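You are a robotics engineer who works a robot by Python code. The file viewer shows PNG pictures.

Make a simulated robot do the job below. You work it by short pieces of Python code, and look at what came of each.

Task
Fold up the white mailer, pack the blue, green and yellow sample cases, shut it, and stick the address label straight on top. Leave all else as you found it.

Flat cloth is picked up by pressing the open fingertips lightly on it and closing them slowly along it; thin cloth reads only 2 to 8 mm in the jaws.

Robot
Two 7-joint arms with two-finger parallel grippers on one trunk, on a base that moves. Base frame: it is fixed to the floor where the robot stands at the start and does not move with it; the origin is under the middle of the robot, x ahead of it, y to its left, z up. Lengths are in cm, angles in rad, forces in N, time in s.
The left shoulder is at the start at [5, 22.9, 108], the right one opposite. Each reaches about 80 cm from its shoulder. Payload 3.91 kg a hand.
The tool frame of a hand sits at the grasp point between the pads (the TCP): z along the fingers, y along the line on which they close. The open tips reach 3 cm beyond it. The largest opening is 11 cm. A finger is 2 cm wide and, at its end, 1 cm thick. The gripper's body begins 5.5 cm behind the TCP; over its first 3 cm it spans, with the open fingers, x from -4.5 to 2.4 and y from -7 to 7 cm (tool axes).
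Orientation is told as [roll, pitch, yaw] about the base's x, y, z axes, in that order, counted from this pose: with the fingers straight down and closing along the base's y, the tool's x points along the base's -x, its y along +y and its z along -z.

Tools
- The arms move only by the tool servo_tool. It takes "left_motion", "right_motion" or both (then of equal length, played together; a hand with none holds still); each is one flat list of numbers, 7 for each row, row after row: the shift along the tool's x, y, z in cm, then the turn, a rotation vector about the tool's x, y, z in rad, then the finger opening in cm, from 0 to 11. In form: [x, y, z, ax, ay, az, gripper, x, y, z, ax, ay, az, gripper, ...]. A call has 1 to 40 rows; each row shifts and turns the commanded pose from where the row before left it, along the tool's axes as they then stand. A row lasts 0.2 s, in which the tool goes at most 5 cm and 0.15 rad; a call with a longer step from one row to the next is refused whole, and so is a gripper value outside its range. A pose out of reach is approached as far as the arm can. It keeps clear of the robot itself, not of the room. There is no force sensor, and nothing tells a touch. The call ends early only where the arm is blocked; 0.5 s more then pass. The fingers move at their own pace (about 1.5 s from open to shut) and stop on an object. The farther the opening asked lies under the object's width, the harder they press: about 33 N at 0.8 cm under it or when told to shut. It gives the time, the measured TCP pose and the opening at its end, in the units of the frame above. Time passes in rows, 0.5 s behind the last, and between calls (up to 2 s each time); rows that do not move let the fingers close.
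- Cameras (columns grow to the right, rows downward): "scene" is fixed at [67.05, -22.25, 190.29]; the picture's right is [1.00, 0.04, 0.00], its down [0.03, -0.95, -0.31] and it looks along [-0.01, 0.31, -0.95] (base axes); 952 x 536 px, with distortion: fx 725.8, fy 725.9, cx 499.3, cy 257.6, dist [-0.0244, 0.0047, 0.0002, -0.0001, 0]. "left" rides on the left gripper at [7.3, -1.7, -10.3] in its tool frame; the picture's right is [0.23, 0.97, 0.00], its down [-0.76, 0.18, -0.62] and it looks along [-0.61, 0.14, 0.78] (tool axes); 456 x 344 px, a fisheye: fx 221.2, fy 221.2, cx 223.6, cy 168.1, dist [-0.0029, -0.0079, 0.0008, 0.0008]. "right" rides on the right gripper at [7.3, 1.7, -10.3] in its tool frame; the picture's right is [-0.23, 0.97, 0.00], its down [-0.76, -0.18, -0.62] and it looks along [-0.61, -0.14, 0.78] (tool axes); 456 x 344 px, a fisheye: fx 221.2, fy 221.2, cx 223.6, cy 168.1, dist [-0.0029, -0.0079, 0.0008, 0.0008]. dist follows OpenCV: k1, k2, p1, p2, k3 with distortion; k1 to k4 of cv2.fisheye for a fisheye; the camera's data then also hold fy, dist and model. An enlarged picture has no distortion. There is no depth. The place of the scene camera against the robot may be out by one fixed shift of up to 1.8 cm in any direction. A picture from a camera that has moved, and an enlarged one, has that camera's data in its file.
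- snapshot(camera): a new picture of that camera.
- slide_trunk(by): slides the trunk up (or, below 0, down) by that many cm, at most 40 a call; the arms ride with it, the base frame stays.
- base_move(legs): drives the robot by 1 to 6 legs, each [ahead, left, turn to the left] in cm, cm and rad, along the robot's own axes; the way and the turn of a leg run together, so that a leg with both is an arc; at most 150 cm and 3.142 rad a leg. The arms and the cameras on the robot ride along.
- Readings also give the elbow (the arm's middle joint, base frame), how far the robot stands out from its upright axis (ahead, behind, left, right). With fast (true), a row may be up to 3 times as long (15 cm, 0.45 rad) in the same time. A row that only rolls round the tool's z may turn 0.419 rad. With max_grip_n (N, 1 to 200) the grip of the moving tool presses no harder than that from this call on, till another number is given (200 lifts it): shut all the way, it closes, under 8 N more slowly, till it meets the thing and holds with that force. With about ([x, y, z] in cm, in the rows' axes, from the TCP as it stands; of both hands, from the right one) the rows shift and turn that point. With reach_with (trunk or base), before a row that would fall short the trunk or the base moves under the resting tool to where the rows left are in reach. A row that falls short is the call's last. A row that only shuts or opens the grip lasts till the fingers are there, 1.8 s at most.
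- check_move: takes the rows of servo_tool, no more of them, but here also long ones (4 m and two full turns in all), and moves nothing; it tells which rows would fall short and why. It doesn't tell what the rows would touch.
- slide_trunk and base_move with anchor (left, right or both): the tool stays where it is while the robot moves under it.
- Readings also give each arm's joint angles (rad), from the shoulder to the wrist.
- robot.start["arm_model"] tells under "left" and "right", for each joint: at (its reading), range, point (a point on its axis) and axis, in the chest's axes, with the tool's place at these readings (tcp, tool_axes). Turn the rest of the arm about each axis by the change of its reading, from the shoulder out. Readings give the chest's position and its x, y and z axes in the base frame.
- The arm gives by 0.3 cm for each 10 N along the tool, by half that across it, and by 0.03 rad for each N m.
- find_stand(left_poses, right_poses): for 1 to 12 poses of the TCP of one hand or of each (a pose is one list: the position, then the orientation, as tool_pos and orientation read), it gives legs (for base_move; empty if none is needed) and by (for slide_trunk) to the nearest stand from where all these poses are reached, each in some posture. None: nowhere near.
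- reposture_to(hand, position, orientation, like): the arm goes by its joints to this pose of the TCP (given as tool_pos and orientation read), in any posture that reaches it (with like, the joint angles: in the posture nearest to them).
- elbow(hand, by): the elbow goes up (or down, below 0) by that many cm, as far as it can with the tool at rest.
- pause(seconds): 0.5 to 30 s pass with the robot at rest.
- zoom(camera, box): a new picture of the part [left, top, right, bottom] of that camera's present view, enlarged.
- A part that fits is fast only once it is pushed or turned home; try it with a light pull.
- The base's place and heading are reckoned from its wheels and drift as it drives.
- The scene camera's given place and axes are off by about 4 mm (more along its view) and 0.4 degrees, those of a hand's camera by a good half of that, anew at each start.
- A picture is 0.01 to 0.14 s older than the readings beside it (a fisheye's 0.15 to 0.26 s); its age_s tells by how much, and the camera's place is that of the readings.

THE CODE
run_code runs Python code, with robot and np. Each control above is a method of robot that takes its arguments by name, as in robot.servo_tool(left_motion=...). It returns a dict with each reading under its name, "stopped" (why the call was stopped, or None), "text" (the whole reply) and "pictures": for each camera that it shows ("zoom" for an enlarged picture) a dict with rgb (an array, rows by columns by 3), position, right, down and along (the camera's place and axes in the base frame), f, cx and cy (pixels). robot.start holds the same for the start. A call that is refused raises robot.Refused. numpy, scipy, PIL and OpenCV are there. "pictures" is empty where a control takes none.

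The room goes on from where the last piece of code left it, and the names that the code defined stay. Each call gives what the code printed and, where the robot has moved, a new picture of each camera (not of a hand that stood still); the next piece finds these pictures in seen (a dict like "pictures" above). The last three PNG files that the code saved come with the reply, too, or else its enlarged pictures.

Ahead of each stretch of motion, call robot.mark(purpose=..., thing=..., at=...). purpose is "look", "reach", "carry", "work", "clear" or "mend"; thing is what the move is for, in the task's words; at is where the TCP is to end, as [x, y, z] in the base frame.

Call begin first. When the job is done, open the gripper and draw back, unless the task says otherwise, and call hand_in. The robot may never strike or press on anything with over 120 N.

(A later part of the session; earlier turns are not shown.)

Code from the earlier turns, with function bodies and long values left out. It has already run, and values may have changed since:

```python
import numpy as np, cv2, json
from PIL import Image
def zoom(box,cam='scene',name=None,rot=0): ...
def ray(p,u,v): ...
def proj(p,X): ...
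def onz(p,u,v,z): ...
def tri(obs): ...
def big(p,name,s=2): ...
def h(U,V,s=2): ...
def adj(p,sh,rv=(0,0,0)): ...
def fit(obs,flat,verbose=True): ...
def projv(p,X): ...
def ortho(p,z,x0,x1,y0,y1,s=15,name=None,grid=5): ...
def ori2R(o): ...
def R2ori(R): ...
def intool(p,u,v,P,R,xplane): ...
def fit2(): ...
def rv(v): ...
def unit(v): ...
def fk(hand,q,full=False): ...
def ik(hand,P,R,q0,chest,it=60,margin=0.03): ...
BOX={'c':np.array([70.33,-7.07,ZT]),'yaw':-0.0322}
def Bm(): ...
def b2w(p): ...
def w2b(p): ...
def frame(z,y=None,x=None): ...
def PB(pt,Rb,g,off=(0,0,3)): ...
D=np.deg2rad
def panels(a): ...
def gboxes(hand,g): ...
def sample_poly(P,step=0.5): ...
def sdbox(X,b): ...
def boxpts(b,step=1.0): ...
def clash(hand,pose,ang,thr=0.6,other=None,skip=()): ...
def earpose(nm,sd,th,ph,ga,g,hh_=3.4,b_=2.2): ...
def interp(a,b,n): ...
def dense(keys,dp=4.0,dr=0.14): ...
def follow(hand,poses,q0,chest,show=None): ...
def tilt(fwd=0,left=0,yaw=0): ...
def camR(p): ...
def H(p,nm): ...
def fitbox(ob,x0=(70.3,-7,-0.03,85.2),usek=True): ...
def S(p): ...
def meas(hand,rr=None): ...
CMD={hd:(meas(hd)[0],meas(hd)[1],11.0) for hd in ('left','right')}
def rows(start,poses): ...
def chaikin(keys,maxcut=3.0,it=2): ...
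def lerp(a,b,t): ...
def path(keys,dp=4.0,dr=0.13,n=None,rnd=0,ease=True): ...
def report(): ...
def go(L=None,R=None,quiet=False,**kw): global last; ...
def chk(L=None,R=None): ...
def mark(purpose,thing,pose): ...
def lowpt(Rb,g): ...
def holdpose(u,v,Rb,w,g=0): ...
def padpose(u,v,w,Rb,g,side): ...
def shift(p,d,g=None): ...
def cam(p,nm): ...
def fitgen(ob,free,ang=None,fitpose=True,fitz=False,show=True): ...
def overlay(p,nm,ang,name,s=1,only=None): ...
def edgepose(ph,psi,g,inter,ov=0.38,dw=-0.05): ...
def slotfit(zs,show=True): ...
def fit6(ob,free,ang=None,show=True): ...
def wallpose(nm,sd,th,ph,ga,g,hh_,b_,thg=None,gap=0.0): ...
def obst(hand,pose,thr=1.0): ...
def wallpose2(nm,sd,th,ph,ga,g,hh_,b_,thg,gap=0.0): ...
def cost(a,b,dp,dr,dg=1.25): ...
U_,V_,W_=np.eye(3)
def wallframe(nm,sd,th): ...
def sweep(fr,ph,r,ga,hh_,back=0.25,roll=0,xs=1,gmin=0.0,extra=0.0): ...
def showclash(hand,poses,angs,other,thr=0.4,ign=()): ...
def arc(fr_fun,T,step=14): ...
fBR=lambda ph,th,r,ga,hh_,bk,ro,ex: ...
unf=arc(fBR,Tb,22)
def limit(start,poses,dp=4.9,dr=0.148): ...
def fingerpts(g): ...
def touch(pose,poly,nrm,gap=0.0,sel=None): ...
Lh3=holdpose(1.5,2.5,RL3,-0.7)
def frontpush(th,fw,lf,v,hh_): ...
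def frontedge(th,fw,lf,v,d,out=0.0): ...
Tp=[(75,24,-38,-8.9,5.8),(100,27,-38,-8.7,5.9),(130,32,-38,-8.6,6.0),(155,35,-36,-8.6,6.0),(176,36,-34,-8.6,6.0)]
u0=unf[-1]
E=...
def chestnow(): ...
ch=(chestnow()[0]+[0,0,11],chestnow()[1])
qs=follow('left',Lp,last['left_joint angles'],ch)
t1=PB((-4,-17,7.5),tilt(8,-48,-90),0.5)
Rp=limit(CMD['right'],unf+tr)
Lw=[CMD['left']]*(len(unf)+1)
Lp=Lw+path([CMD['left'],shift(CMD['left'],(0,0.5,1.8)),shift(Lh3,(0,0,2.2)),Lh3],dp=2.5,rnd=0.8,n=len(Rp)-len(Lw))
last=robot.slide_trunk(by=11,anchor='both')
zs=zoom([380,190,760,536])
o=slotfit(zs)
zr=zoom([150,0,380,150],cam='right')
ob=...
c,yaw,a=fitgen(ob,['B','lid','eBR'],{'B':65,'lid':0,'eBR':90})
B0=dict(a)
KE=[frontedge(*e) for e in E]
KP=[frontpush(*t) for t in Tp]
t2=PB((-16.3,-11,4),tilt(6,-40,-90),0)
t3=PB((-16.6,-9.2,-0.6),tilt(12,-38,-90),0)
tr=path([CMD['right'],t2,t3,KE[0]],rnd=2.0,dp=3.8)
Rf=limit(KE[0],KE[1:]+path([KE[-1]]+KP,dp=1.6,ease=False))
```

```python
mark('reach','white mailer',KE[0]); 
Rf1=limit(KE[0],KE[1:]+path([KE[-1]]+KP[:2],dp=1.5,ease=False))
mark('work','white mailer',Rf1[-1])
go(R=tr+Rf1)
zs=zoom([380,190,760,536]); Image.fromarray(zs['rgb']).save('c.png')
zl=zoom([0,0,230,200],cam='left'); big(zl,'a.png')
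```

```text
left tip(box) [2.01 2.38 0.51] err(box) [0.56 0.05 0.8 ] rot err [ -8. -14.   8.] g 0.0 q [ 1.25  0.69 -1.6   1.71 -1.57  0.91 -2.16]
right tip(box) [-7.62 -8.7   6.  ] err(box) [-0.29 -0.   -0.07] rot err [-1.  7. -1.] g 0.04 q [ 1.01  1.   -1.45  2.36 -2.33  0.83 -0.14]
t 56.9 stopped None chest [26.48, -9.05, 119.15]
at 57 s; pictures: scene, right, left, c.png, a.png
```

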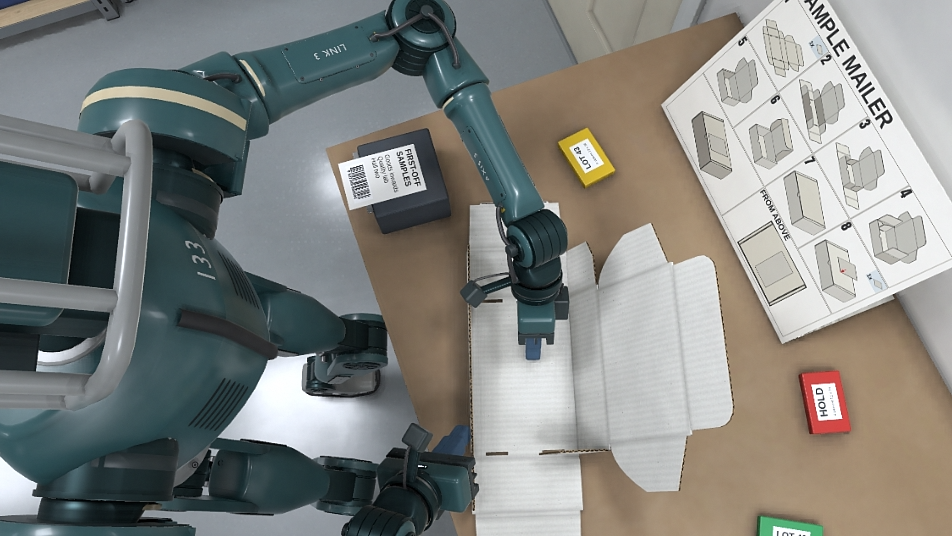

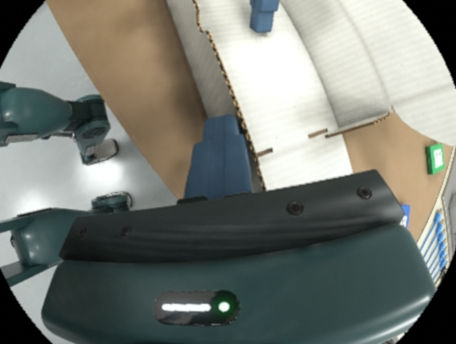

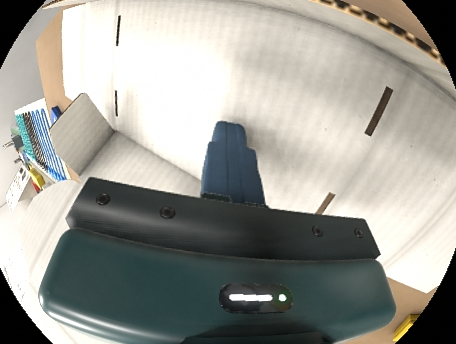

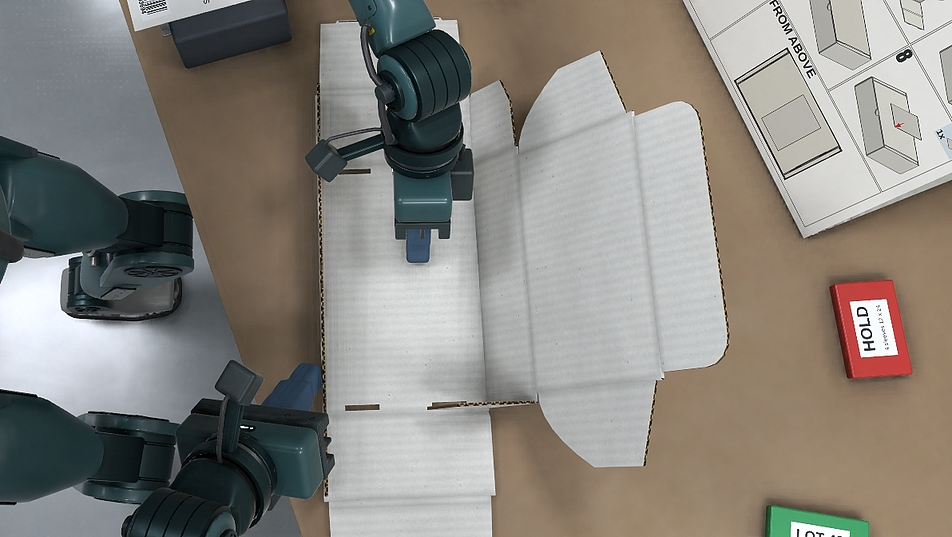

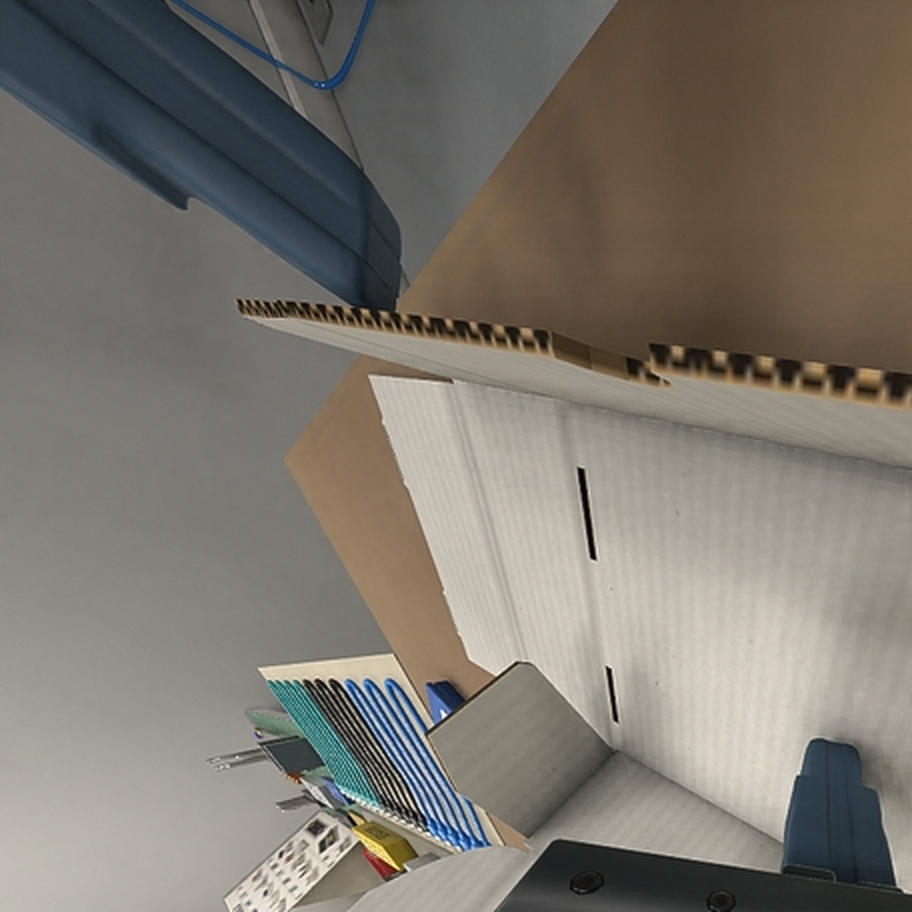

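```python
ob=[('scene',zs,(362.5,407.5),(-3.94,-10.98)),('scene',zs,(370,171),(-2.38,10.98)),('scene',zs,(495,495),(7.56,-18.82)),('scene',zs,(321,24),(-6.85,26.39)),('scene',zs,(457,20),(6.85,26.39))]
c,yaw,a=fitgen(ob,[]); BOX['c']=c; BOX['yaw']=yaw
print(w2b(CMD['right'][0]+3*CMD['right'][1][:,2]))
Tp=[(108,28,-38,-8.4,6.0),(130,32,-38,-8.2,5.9),(155,35,-36,-8.2,5.9),(179,36,-34,-8.2,5.9)]
KP=[frontpush(*t) for t in Tp]
showclash('right',KP,[dict(B0,F=e[0]) for e in Tp],meas('left'),ign=[('tip','F'),('roo','F')])
print(clash('left',meas('left'),dict(B0,F=175),skip=('base',)))
Rp=path([CMD['right']]+KP,dp=1.5)
mark('work','white mailer',Rp[-1])
go(R=Rp)
zs=zoom([380,190,760,536]); Image.fromarray(zs['rgb']).save('c.png')
zl=zoom([0,0,260,200],cam='left'); big(zl,'a.png')
```

```text
c [70.82 -6.55 85.1 ] yaw 0.0647 {} res [0.05 0.06 0.03 0.04 0.03]
[-8.09 -8.29  6.07]
{'B': 61.6, 'lid': -1.5, 'eBR': 89.6, 'F': 108} g0.0 [] []
{'B': 61.6, 'lid': -1.5, 'eBR': 89.6, 'F': 130} g0.0 [] []
{'B': 61.6, 'lid': -1.5, 'eBR': 89.6, 'F': 155} g0.0 [] []
{'B': 61.6, 'lid': -1.5, 'eBR': 89.6, 'F': 179} g0.0 [('tip-', 'base', -0.03), ('tip-', 'table', 0.23)] []
[('tip+', 'table', 0.12)]
left tip(box) [1.66 2.58 0.58] err(box) [0.61 0.12 0.87] rot err [ -2. -22.   7.] g 0.0 q [ 1.25  0.69 -1.6   1.71 -1.58  0.91 -2.17]
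right tip(box) [-2.03 -8.11  2.99] err(box) [-0.51  0.03  1.83] rot err [ 21. -21.  12.] g 0.04 q [ 0.93  0.87 -1.44  2.17 -2.58  0.79 -0.16]
t 58.9 stopped None chest [26.1, -9.08, 119.11]
at 59 s; pictures: scene, right, c.png, a.png
```

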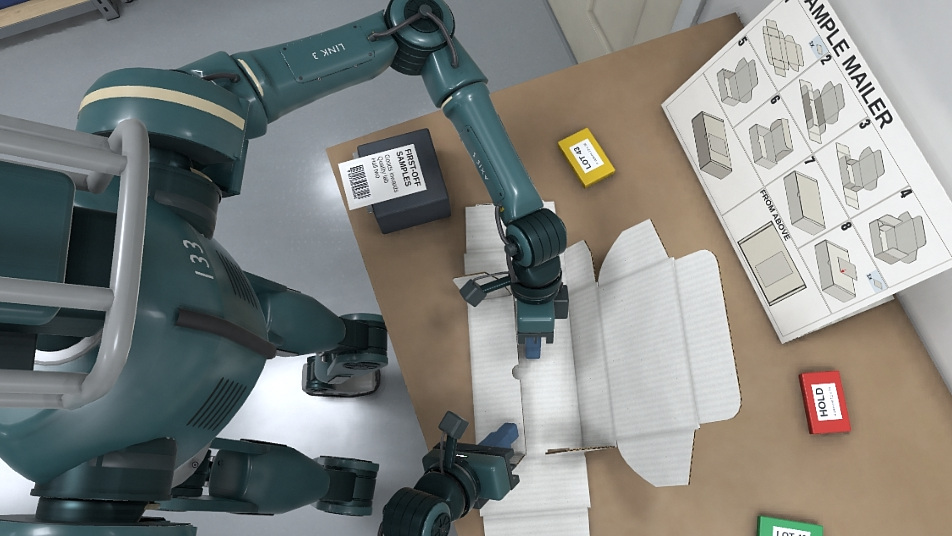

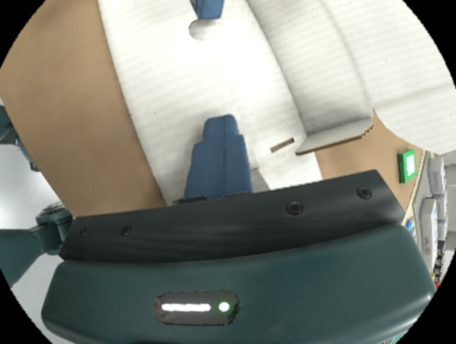

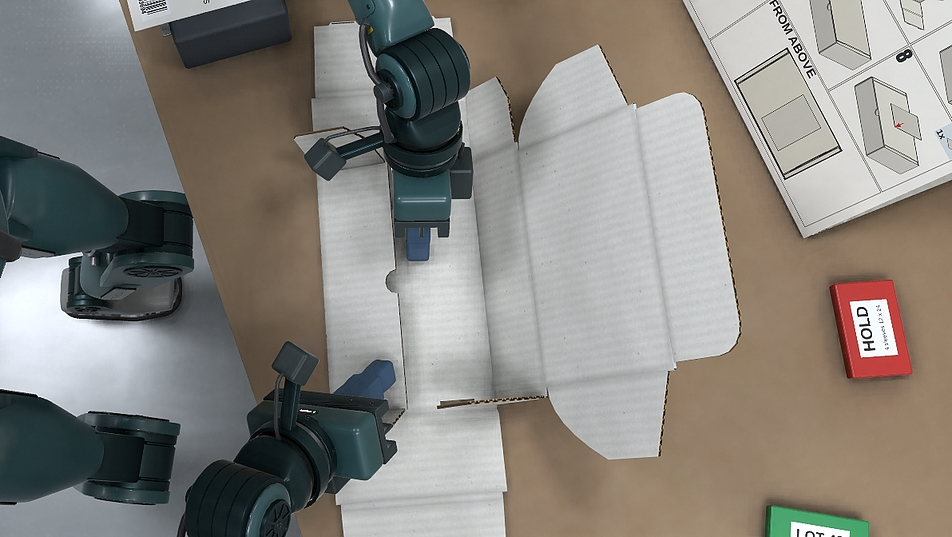

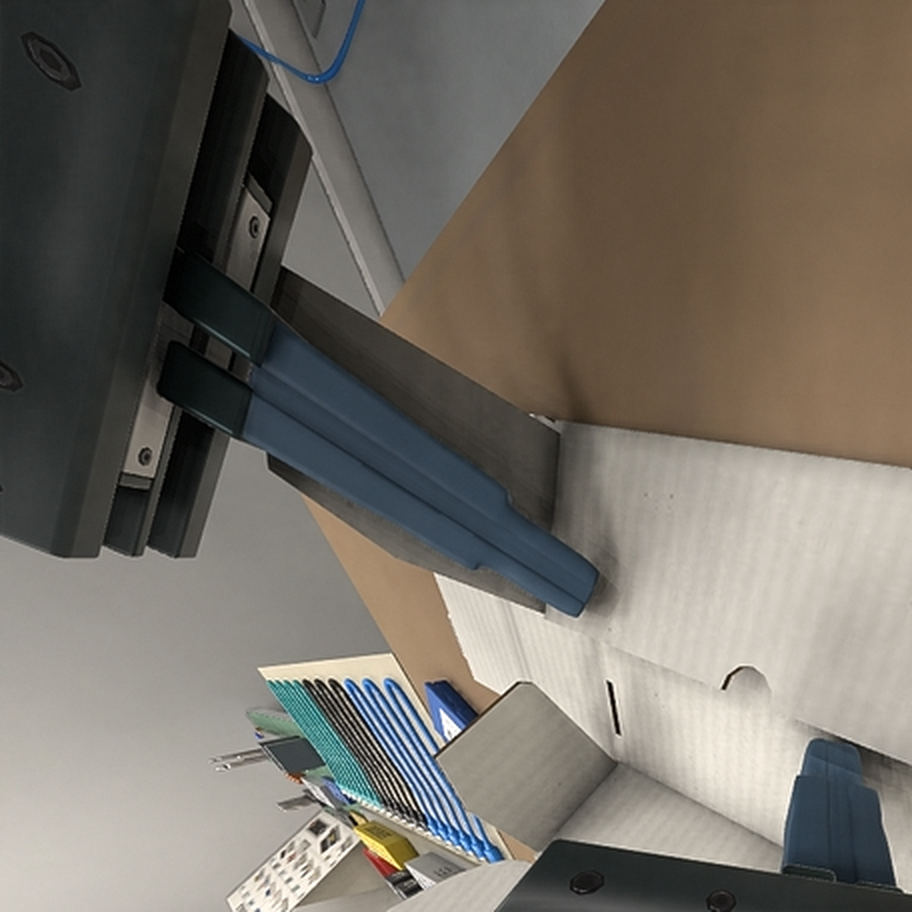

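```python
ob=[('scene',zs,(507,492),(7.56,-18.82)),('scene',zs,(315,26),(-6.85,26.39)),('scene',zs,(451,17),(6.85,26.39)),('scene',zs,(336,504),(-7.56,-18.82))]
c,yaw,a=fitgen(ob,[]); BOX['c']=c; BOX['yaw']=yaw
Tb_=[(158,35,-36,-8.2,5.7),(135,30,-34,-8.2,5.9),(110,25,-30,-8.2,6.2),(85,20,-25,-8.2,6.5)]
KB=[frontpush(*t) for t in Tb_]
up=PB((-11.5,-10,9),tilt(12,-20,-90),0)
Rp=path([CMD['right']]+KB+[up],dp=2.0,rnd=0.5); chk(R=Rp)
mark('clear','white mailer',up)
go(R=Rp)
zs=zoom([380,190,760,536]); Image.fromarray(zs['rgb']).save('c.png')
zl=zoom([0,0,456,200],cam='left'); big(zl,'a.png')
```

```text
c [71.2  -6.51 85.1 ] yaw 0.1009 {} res [0.07 0.03 0.06 0.01]
right 8 every row is in reach
left tip(box) [1.38 2.52 0.57] err(box) [0.65 0.1  0.86] rot err [ -2. -13.   5.] g 0.0 q [ 1.25  0.69 -1.6   1.71 -1.57  0.91 -2.16]
right tip(box) [-11.67  -9.85   9.17] err(box) [-0.18  0.16  0.18] rot err [-4.  1. -5.] g 0.04 q [ 1.27  0.89 -1.44  2.36 -1.9   1.26 -0.2 ]
t 61.3 stopped None chest [26.57, -8.98, 119.02]
at 61 s; pictures: scene, right, c.png, a.png
```

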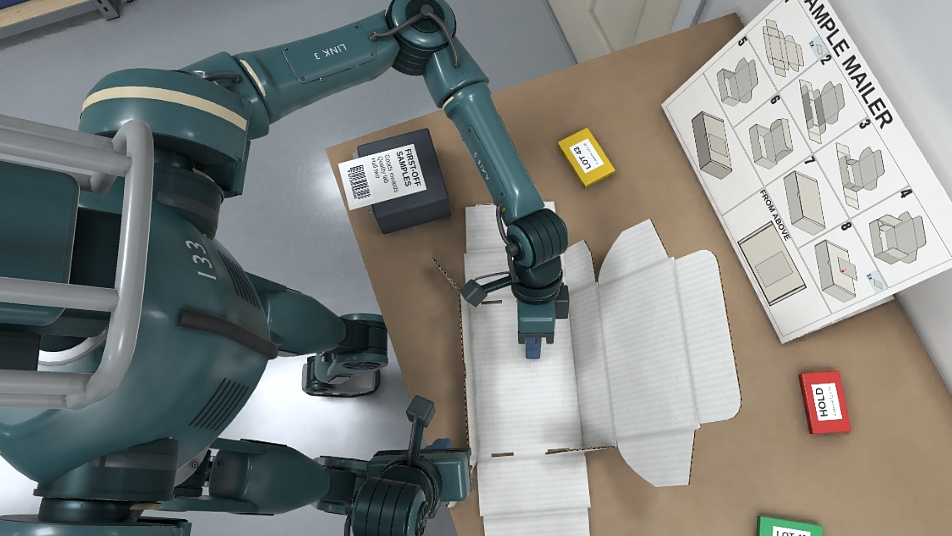

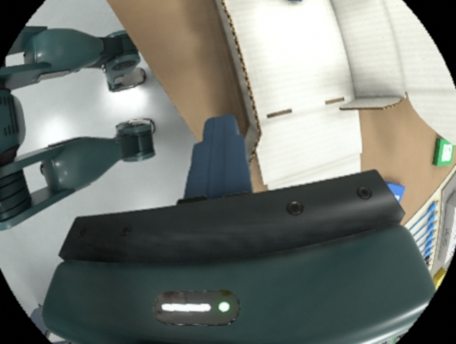

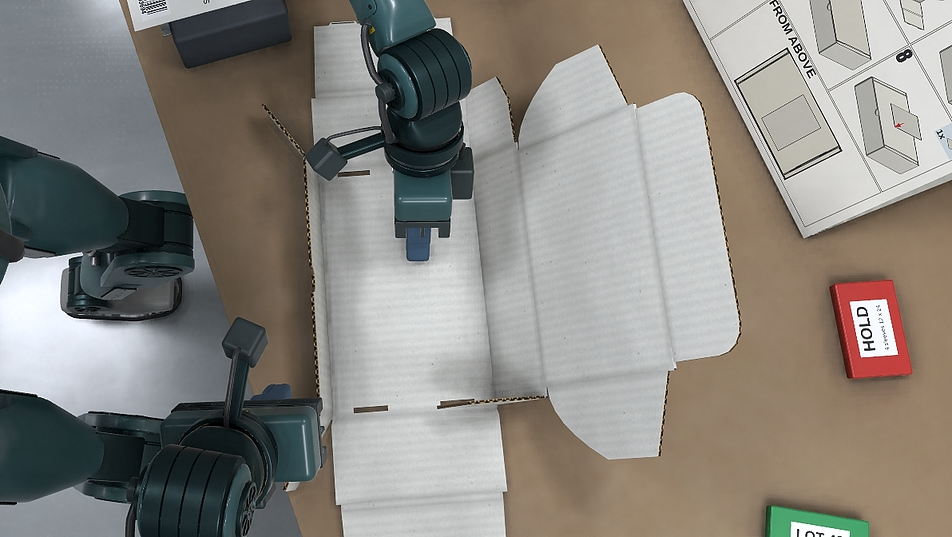

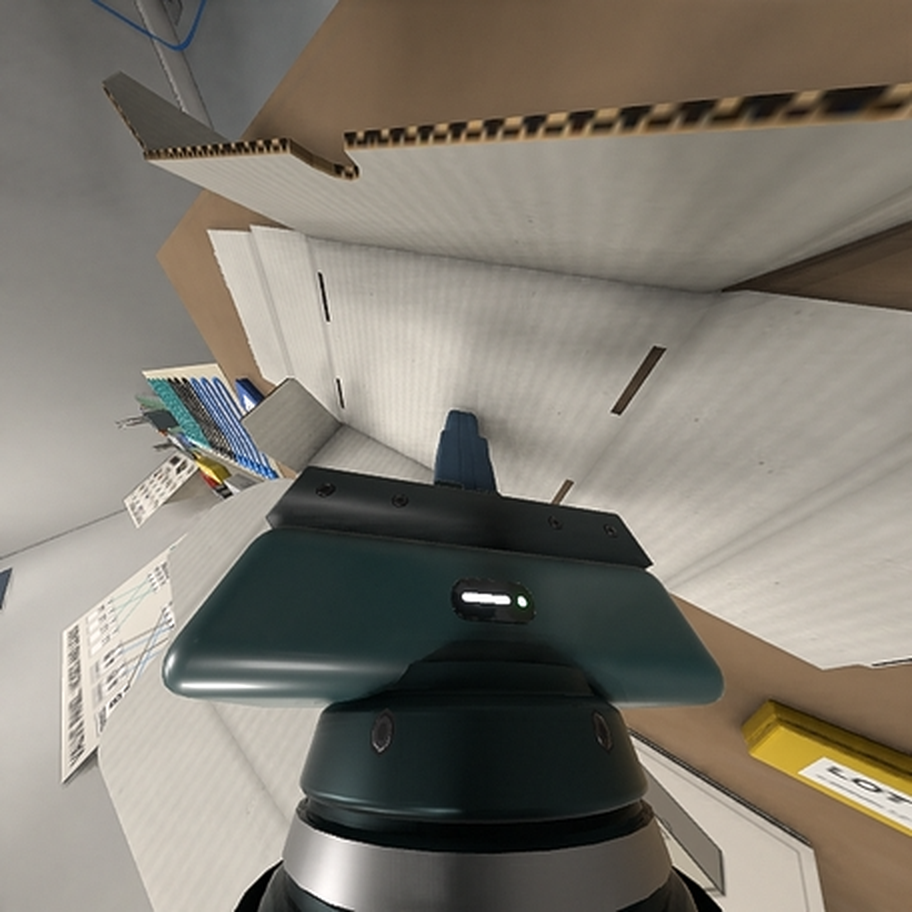

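```python
ob=[('scene',zs,(507,492),(7.56,-18.82)),('scene',zs,(315,26),(-6.85,26.39)),('scene',zs,(451,17),(6.85,26.39)),('scene',zs,(336,504),(-7.56,-18.82)),('scene',zs,(371,409),(-3.94,-10.98)),('scene',zs,(354,173.5),(-3.94,10.98)),
('scene',zs,(263,104),('eFL',3)),('left',zl,h(146,155),('F',3)),('left',zl,h(105,80),('eFR',3)),('scene',zs,(547,397),('B',3)),('scene',zs,(438,405),('eBR',2))]
c,yaw,a=fitgen(ob,['F','eFL','eFR','B','eBR'],{'F':82,'eFL':-30,'eFR':-30,'B':62,'eBR':90}); BOX['c']=c; BOX['yaw']=yaw
ST=dict(B0); ST.update(a); overlay(zs,'scene',ST,'c.png')
T=[(-33,82,5.0,62,3.6,0.3,0,1.0),(-15,82,4.9,62,3.4,0.3,0,0),(15,82,4.8,62,3.3,0.4,0,0),(45,82,4.7,62,3.3,0.7,0,0),(75,80,4.6,62,3.3,1.0,0,0),(95,79,4.5,62,3.3,1.0,0,0),(120,79,4.3,62,3.3,0.6,0,0),(150,80,4.1,62,3.3,0.1,0,0),(178,81,4.0,62,3.3,0.0,0,0)]
def sweep2(nm,sd,ph,th,r,ga,hh_,bk,ro,ex,gap=0.0):
    fr=wallframe(nm,sd,th); p=sweep(fr,ph,r,ga,hh_,bk,ro,extra=ex); return p
fFR=lambda *a: sweep2('F','R',*a)
KS=[fFR(*t) for t in T]
showclash('right',KS,[dict(ST,F=t[1],eFR=t[0]) for t in T],meas('left'))
chk(R=limit(CMD['right'],KS))
```

```text
c [71.16 -6.53 85.1 ] yaw 0.1000 {'F': 82.9, 'eFL': -35.0, 'eFR': -27.7, 'B': 58.9, 'eBR': 90.9} res [0.07 0.04 0.09 0.06 0.08 0.03 0.05 0.21 0.43 0.05 0.05]
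{'B': 58.9, 'lid': -1.5, 'eBR': 90.9, 'F': 82, 'eFL': -35.0, 'eFR': -33} g0.0 [('tip+', 'eFR', 0.27), ('root+', 'eFR', 0.01)] []
{'B': 58.9, 'lid': -1.5, 'eBR': 90.9, 'F': 82, 'eFL': -35.0, 'eFR': -15} g0.0 [('tip+', 'eFR', -0.28), ('root+', 'eFR', 0.03)] []
{'B': 58.9, 'lid': -1.5, 'eBR': 90.9, 'F': 82, 'eFL': -35.0, 'eFR': 15} g0.6 [('tip+', 'eFR', -0.02), ('root+', 'eFR', 0.08)] []
{'B': 58.9, 'lid': -1.5, 'eBR': 90.9, 'F': 82, 'eFL': -35.0, 'eFR': 45} g2.9 [('tip+', 'eFR', -0.02)] []
{'B': 58.9, 'lid': -1.5, 'eBR': 90.9, 'F': 80, 'eFL': -35.0, 'eFR': 75} g4.8 [('tip+', 'eFR', 0.03)] []
{'B': 58.9, 'lid': -1.5, 'eBR': 90.9, 'F': 79, 'eFL': -35.0, 'eFR': 95} g5.2 [('tip+', 'eFR', 0.02)] []
{'B': 58.9, 'lid': -1.5, 'eBR': 90.9, 'F': 79, 'eFL': -35.0, 'eFR': 120} g4.5 [('tip+', 'eFR', 0.0)] []
{'B': 58.9, 'lid': -1.5, 'eBR': 90.9, 'F': 80, 'eFL': -35.0, 'eFR': 150} g2.6 [('tip-', 'F', 0.1), ('root-', 'F', 0.1), ('tip+', 'eFR', 0.05), ('root-', 'eFR', 0.11)] []
{'B': 58.9, 'lid': -1.5, 'eBR': 90.9, 'F': 81, 'eFL': -35.0, 'eFR': 178} g0.4 [('tip+', 'F', 0.17), ('root+', 'F', 0.17), ('tip-', 'F', -0.0), ('root-', 'F', -0.0), ('tip+', 'eFR', 0.01), ('root+', 'eFR', 0.05), ('tip-', 'eFR', 0.07), ('root-', 'eFR', 0.04)] []
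right 10 every row is in reach
at 61 s; pictures: scene, c.png
```

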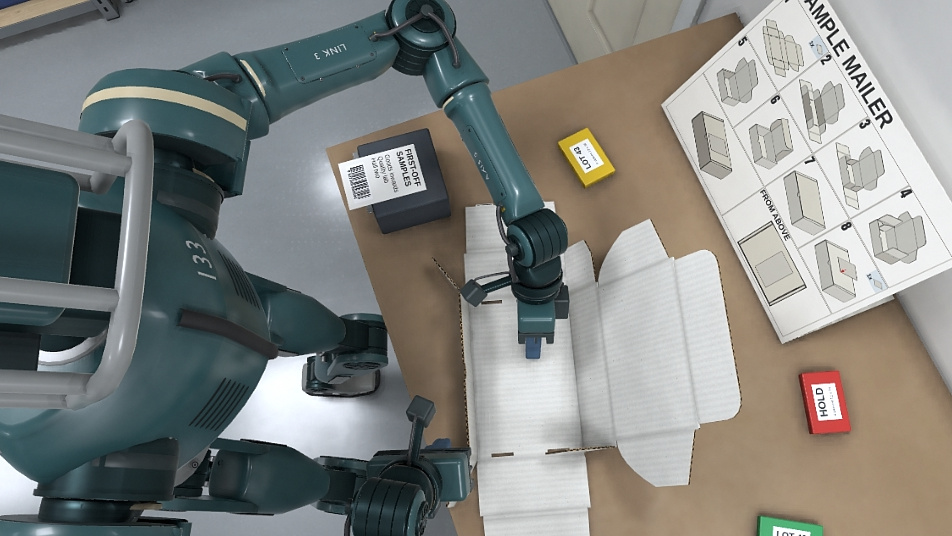

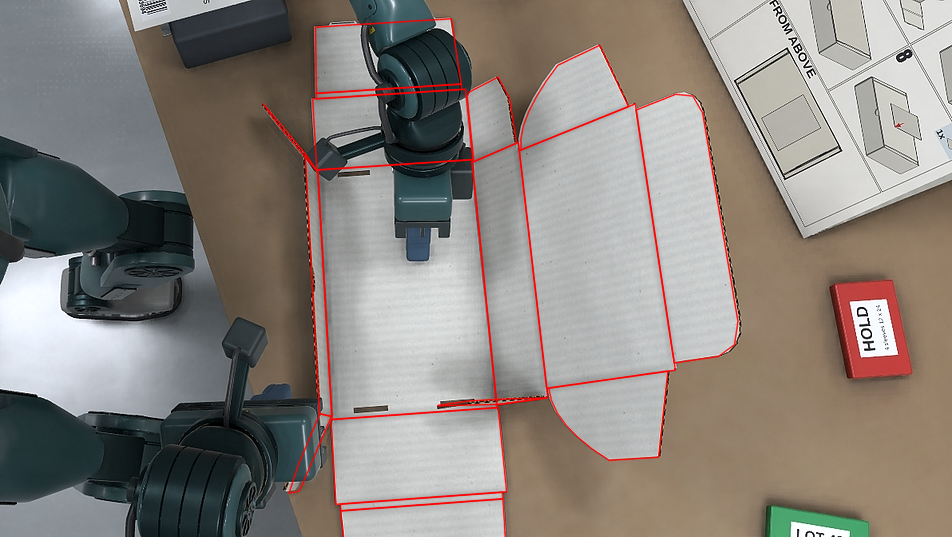

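```python
T[0]=(-30,82,5.0,62,3.6,0.3,0,0.9)
KS=[fFR(*t) for t in T]
ab=(KS[0][0]-KS[0][1][:,2]*5.0+Bm()@np.array([-0.4,0,0]),KS[0][1],0)
pre=path([CMD['right'],ab,KS[0]],dp=3.0,rnd=1.5)
print([clash('right',p,ST,thr=0.15,other=meas('left')) for p in pre])
fold=arc(fFR,T,15)
Tb=[T[-1],(150,79,4.1,62,3.4,0.4,0,0),(110,77,4.5,62,3.6,1.0,0,0),(72,77,4.9,62,4.0,1.2,0,0.5)]
unf=arc(fFR,Tb,22)
Rp=limit(CMD['right'],pre+fold+[fold[-1]]*3+unf); print(len(Rp)); chk(R=Rp)
```

```text
[[], [], [], [], [], [('root+', 'eFR', 0.1)]]
30
right 30 every row is in reach
at 61 s; pictures: scene
```

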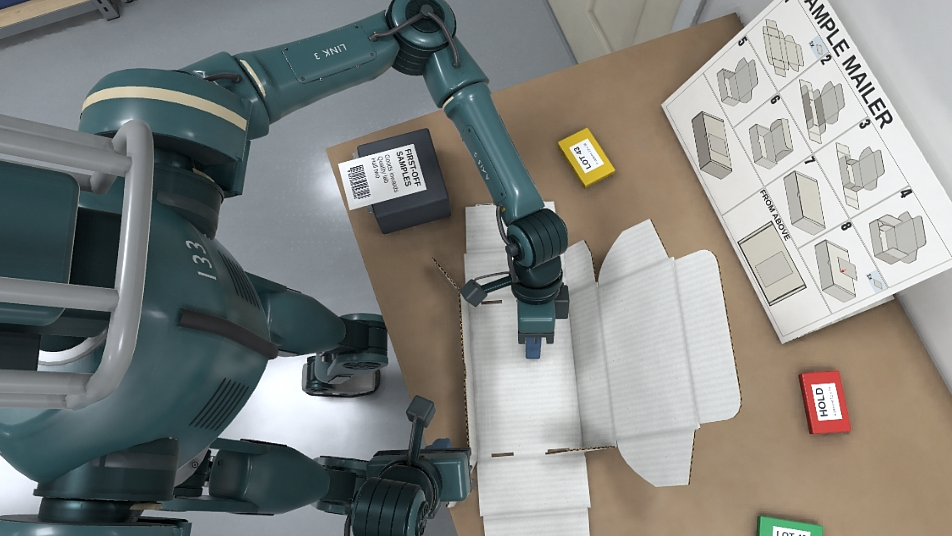

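```python
u0=unf[-1]
def sidepad(sd,u,vv,w,psi,g,ov=0.0):
    sv=-1 if sd=='R' else 1
    return PB((u,sv*vv,w),tilt(0,sv*psi,0),g,off=(0,sv*g/2,3-ov))
hov=sidepad('R',0,26.75,0.55,3,4.0)
tr=path([u0,(u0[0]-u0[1][:,2]*5.5,u0[1],5),shift(hov,(-1,0.5,6)),hov],dp=3.5,rnd=2.0)
S2=dict(ST,eFR=88,F=80)
print([clash('right',p,S2,thr=0.2,other=meas('left')) for p in tr])
Rp=limit(CMD['right'],pre+fold+[fold[-1]]*3+unf)
chk(R=Rp+tr)
mark('work','white mailer',fold[-1])
go(R=Rp)
mark('reach','white mailer',hov)
go(R=tr)
zr=zoom([100,40,340,220],cam='right'); big(zr,'a.png')
zs=zoom([380,190,760,536]); Image.fromarray(zs['rgb']).save('c.png')
```

```text
[[], [], [], [], [], [], [], [], [], [], [], [], [], [], [], []]
right 46 every row is in reach
left tip(box) [1.31 2.76 0.51] err(box) [0.55 0.31 0.81] rot err [ 1. -9.  4.] g 0.0 q [ 1.25  0.69 -1.6   1.71 -1.57  0.92 -2.17]
right tip(box) [ -7.31 -14.46   4.34] err(box) [-0.17 -0.14  0.07] rot err [ 1. -2. -5.] g 5.0 q [ 1.15  1.05 -1.47  2.15 -1.78  0.94 -0.66]
t 67.9 stopped None chest [26.47, -8.99, 119.11]
left tip(box) [1.31 2.75 0.51] err(box) [0.55 0.3  0.81] rot err [ 1. -9.  4.] g 0.0 q [ 1.25  0.69 -1.61  1.71 -1.57  0.92 -2.17]
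right tip(box) [ -0.01 -24.67   0.85] err(box) [-0.01  0.09  0.2 ] rot err [-0. -2. -6.] g 4.0 q [ 1.29  0.82 -1.54  1.67 -1.75  1.38 -2.38]
t 71.5 stopped None chest [26.5, -9.01, 119.22]
at 72 s; pictures: scene, right, a.png, c.png
```

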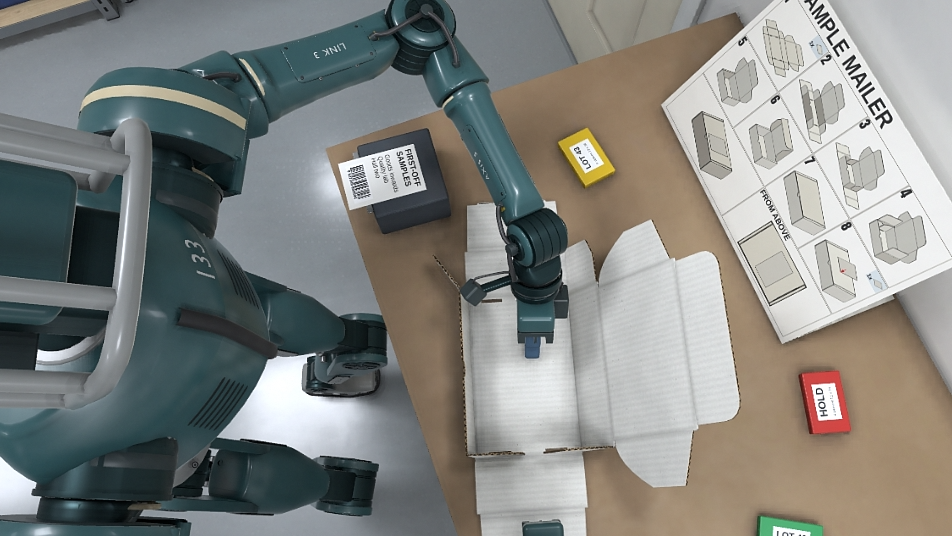

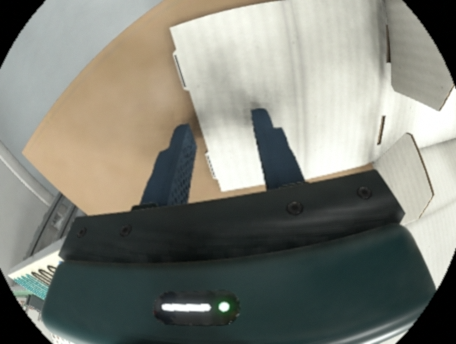

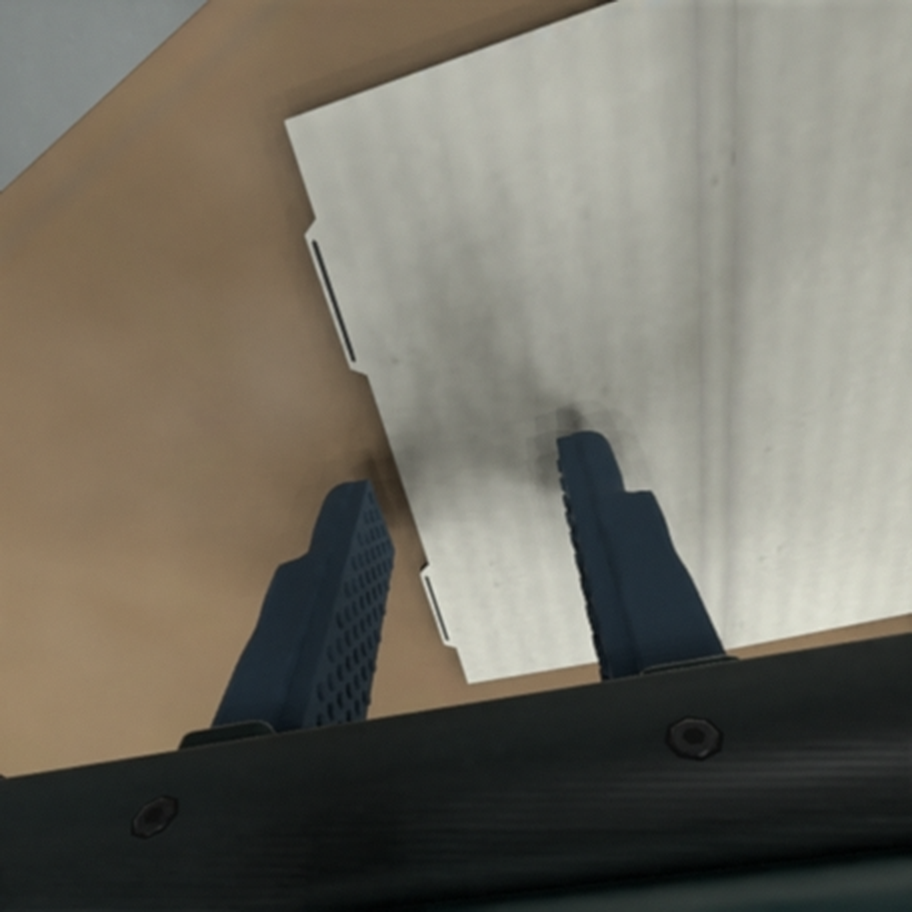

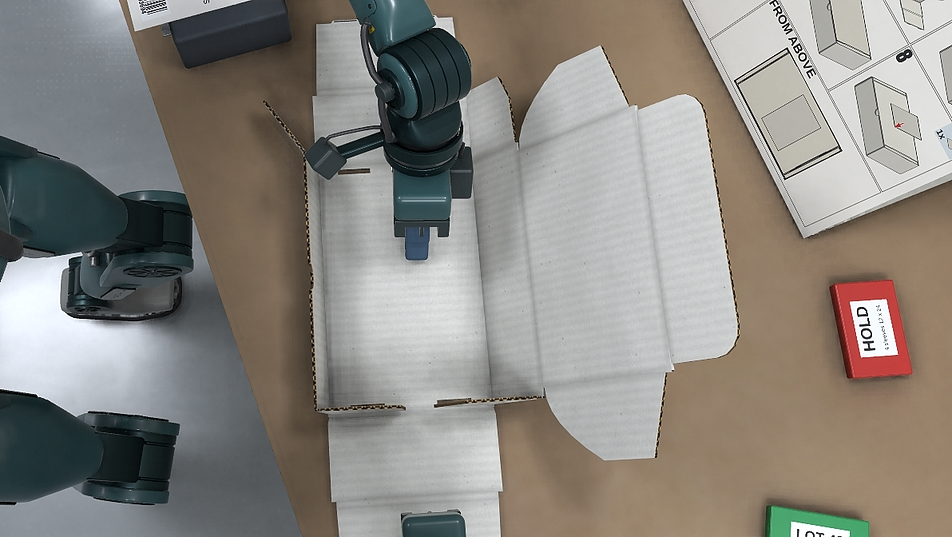

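```python
ob=[('scene',zs,(502,491),(7.56,-18.82)),('scene',zs,(316,24),(-6.85,26.39)),('scene',zs,(453,17),(6.85,26.39)),('scene',zs,(331,502),(-7.56,-18.82)),('scene',zs,(369,171),(-2.38,10.98)),
('scene',zs,(264,101),('eFL',3)),('scene',zs,(315,410),('F',0+3)),('scene',zs,(405,407),('eFR',3)),('scene',zs,(543,397),('B',3)),('scene',zs,(434,404),('eBR',2))]
c,yaw,a=fitgen(ob,['F','eFL','eFR','B','eBR'],{'F':82,'eFL':-30,'eFR':90,'B':62,'eBR':90}); BOX['c']=c; BOX['yaw']=yaw; ST.update(a)
obR=[('right',zr,h(285,121),(-6.85,-26.39)),('right',zr,h(315,219),(-5.38,-26.39)),('right',zr,h(368,376),(-2.52,-26.39)),('right',zr,h(427,564),(2.52,-26.39)),('right',zr,h(468,684),(6.85,-26.39))]
c2,yaw2,_=fitgen(obR,[],fitz=True)
def toolfromcam(p,nm):
    sy=1 if nm=='right' else -1
    st_=robot.start; P0=np.array(st_[nm+'_tool_pos']); R0_=ori2R(st_[nm+'_orientation']); q=st_['pictures'][nm]
    Rct=R0_.T@camR(q); off=R0_.T@(q['position']-P0)
    Rt=camR(p)@Rct.T; return p['position']-Rt@off,Rt
Pt,Rt=toolfromcam(zr,'right')
pad=Pt+Rt@np.array([0,-2.0,3]); print('pad in R-cam box frame',rv([0,0,yaw2]).T@(pad-c2),' pad in BOX',w2b(pad),'cmd',w2b(hov[0]+hov[1]@[0,-2,3]))
```

```text
c [71.01 -6.4  85.1 ] yaw 0.0889 {'F': 84.5, 'eFL': -35.7, 'eFR': 89.2, 'B': 59.6, 'eBR': 90.7} res [0.02 0.04 0.07 0.03 0.1  0.04 0.23 0.28 0.04 0.04]
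c [70.96 -6.67 84.94] yaw 0.0891 {} res [0.02 0.02 0.07 0.08 0.03]
pad in R-cam box frame [  0.46 -26.74   0.86]  pad in BOX [  0.39 -27.     0.7 ] cmd [  0.44 -26.89   0.55]
at 72 s; pictures: none, as the robot has not moved
```

```python
a=shift(CMD['right'],(-0.3,0.25,-0.82))
mark('reach','white mailer',a)
go(R=path([CMD['right'],a],n=3))
zr=zoom([130,60,280,210],cam='right'); big(zr,'a.png')
```

```text
left tip(box) [1.42 2.62 0.51] err(box) [0.54 0.31 0.81] rot err [ 1. -9.  4.] g 0.0 q [ 1.25  0.69 -1.61  1.71 -1.57  0.92 -2.17]
right tip(box) [  0.23 -24.84   0.23] err(box) [ 0.09 -0.19  0.4 ] rot err [ 0. -4. -6.] g 4.0 q [ 1.27  0.82 -1.54  1.68 -1.76  1.36 -2.38]
t 72.4 stopped None chest [26.49, -9.0, 119.22]
at 72 s; pictures: scene, right, a.png
```

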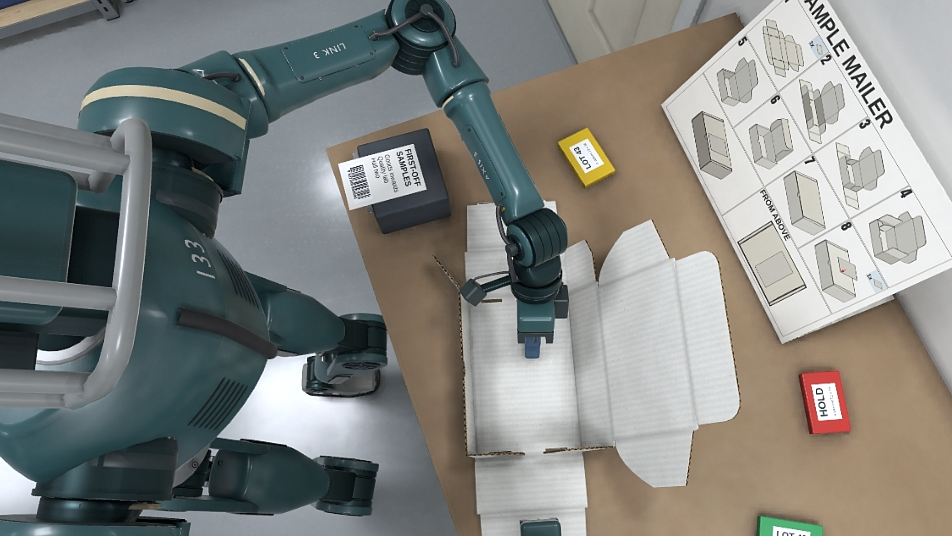

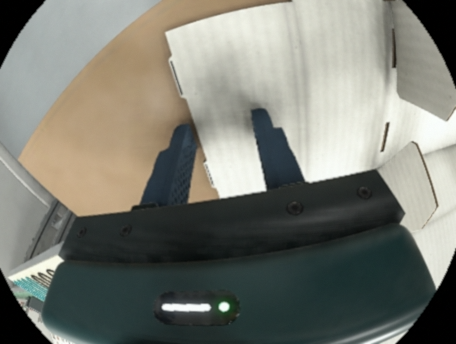

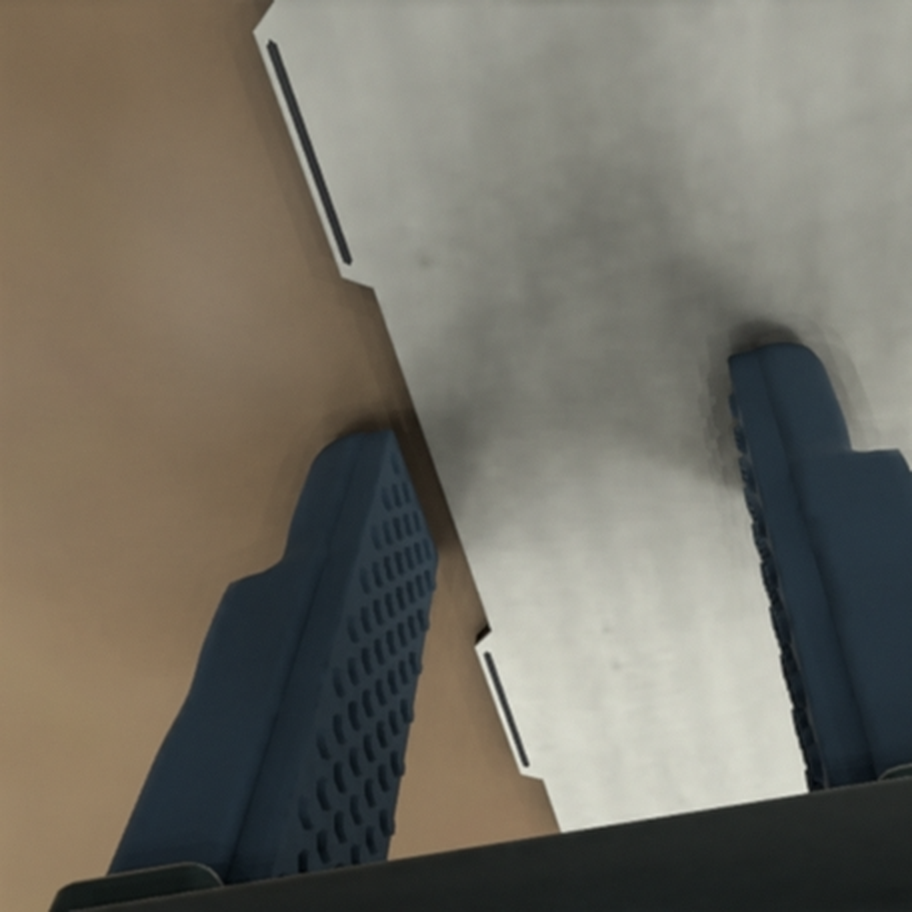

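```python
zw=zoom([140,0,330,200],cam='right'); big(zw,'b.png')
obR=[('right',zr,h(374,288),(-2.52,-26.39)),('right',zr,h(490,629),(2.52,-26.39)),('right',zr,h(544,780),(5.38,-26.39)),('right',zr,h(273,1),(-5.38,-26.39))]
c2,yaw2,_=fitgen(obR,[],fitz=True)
Pt,Rt=toolfromcam(zr,'right')
pad=Pt+Rt@np.array([0,-2.0,3]); print('pad in R-cam box frame',rv([0,0,yaw2]).T@(pad-c2),' pad in BOX',w2b(pad))
```

```text
c [70.9  -6.56 85.09] yaw 0.0918 {} res [0.05 0.06 0.04 0.02]
pad in R-cam box frame [  0.26 -26.58   0.02]  pad in BOX [  0.22 -26.73   0.01]
at 72 s; pictures: b.png
```

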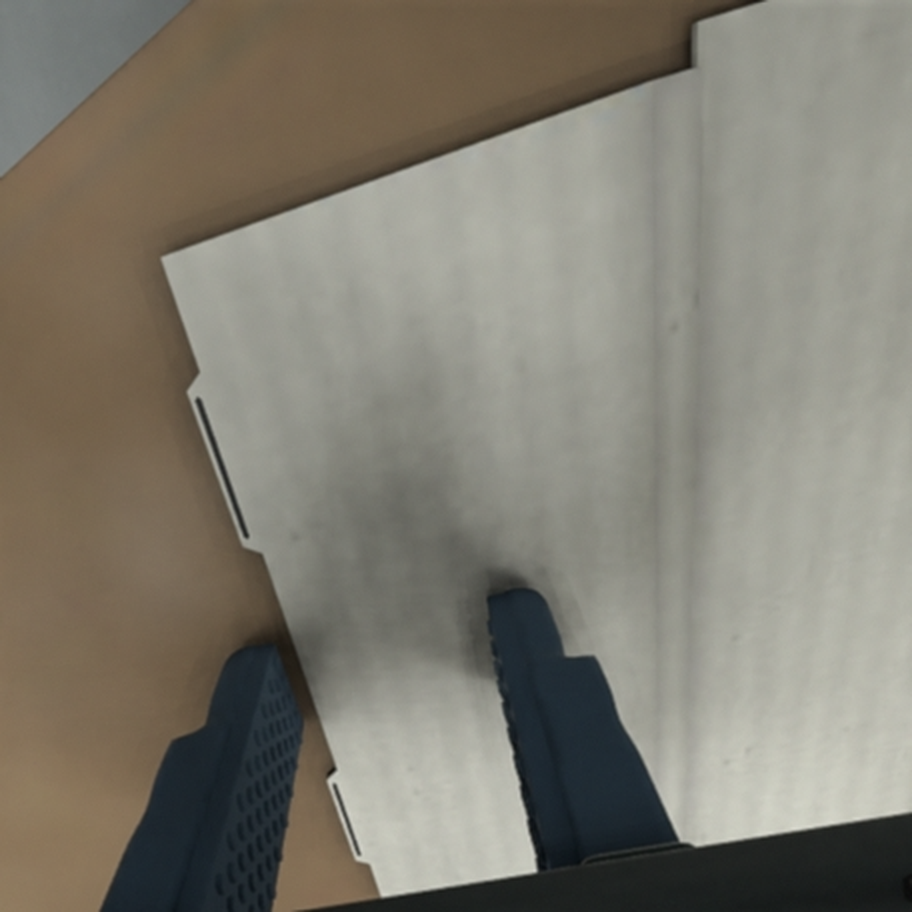

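```python
def sidept(sd,be,al,r):
    """point on the inner wall (r from its crease), its direction and its outer normal"""
    sv=-1 if sd=='R' else 1; d=lambda t: sv*V_*np.cos(D(t))+W_*np.sin(D(t))
    o=sv*11.56*V_+0.1*W_+7.18*d(be)+0.56*d(be+al/2)
    return o+r*d(be+al),d(be+al),d(be+al-90)
def liftkeys(sd,vedge,wtab,u=0.1,g=4.0):
    out=[]
    for al,it,psi in [(0,-0.1,3),(0,0.1,3),(2.5,0.17,4),(6,0.22,6),(10,0.27,9),(15,0.32,13),(22,0.37,20),(30,0.42,28),(36,0.5,33)]:
        r_=7.25-it; dw=0 if al==0 else min(0.2,al*0.04)
        out.append(sidepad(sd,u,vedge-7.25+r_*np.cos(D(al)),wtab+0.12+dw+r_*np.sin(D(al)),psi,g,0.12))
    return out
def padpush(sd,be,al,r,psi,g,u=0.1):
    p,d,nn=sidept(sd,be,al,r); p=p+nn*0.1
    return sidepad(sd,u,abs(p[1]),p[2],psi,g)
LK=liftkeys('R',26.34,-0.27,u=0.14)
print(w2b(CMD['right'][0]),w2b(LK[0][0]))
k1=padpush('R',24,35,4.9,32,4.0)
showclash('right',[LK[-1],lerp(LK[-1],k1,0.5),k1],[dict(ST,oR=0,iR=36),dict(ST,oR=12,iR=36),dict(ST,oR=24,iR=35)],meas('left'))
Rp=limit(CMD['right'],LK+path([LK[-1],k1],dp=1.2,ease=False)); chk(R=Rp)
mark('work','white mailer',k1)
go(R=Rp)
zr=zoom([100,0,400,220],cam='right'); big(zr,'a.png')
zl=zoom([0,0,200,200],cam='left'); big(zl,'b.png')
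```

```text
[  0.12 -24.8    2.83] [  0.14 -24.59   2.83]
{'B': 59.6, 'lid': -1.5, 'eBR': 90.7, 'F': 84.5, 'eFL': -35.7, 'eFR': 89.2, 'oR': 0, 'iR': 36} g4.0 [('tip-', 'iR', -0.21)] []
{'B': 59.6, 'lid': -1.5, 'eBR': 90.7, 'F': 84.5, 'eFL': -35.7, 'eFR': 89.2, 'oR': 12, 'iR': 36} g4.0 [('tip-', 'iR', -0.16)] []
{'B': 59.6, 'lid': -1.5, 'eBR': 90.7, 'F': 84.5, 'eFL': -35.7, 'eFR': 89.2, 'oR': 24, 'iR': 35} g4.0 [('tip-', 'iR', 0.0)] []
right 14 every row is in reach
left tip(box) [1.41 2.61 0.51] err(box) [0.53 0.3  0.81] rot err [ 1. -9.  4.] g 0.0 q [ 1.25  0.69 -1.6   1.72 -1.57  0.92 -2.16]
right tip(box) [  0.15 -19.49   8.73] err(box) [ 0.04 -0.05  0.13] rot err [ 4.  1. -4.] g 4.0 q [ 1.25  0.94 -1.35  1.7  -1.29  1.23 -2.58]
t 75.6 stopped None chest [26.41, -8.99, 118.76]
at 76 s; pictures: scene, right, a.png, b.png
```

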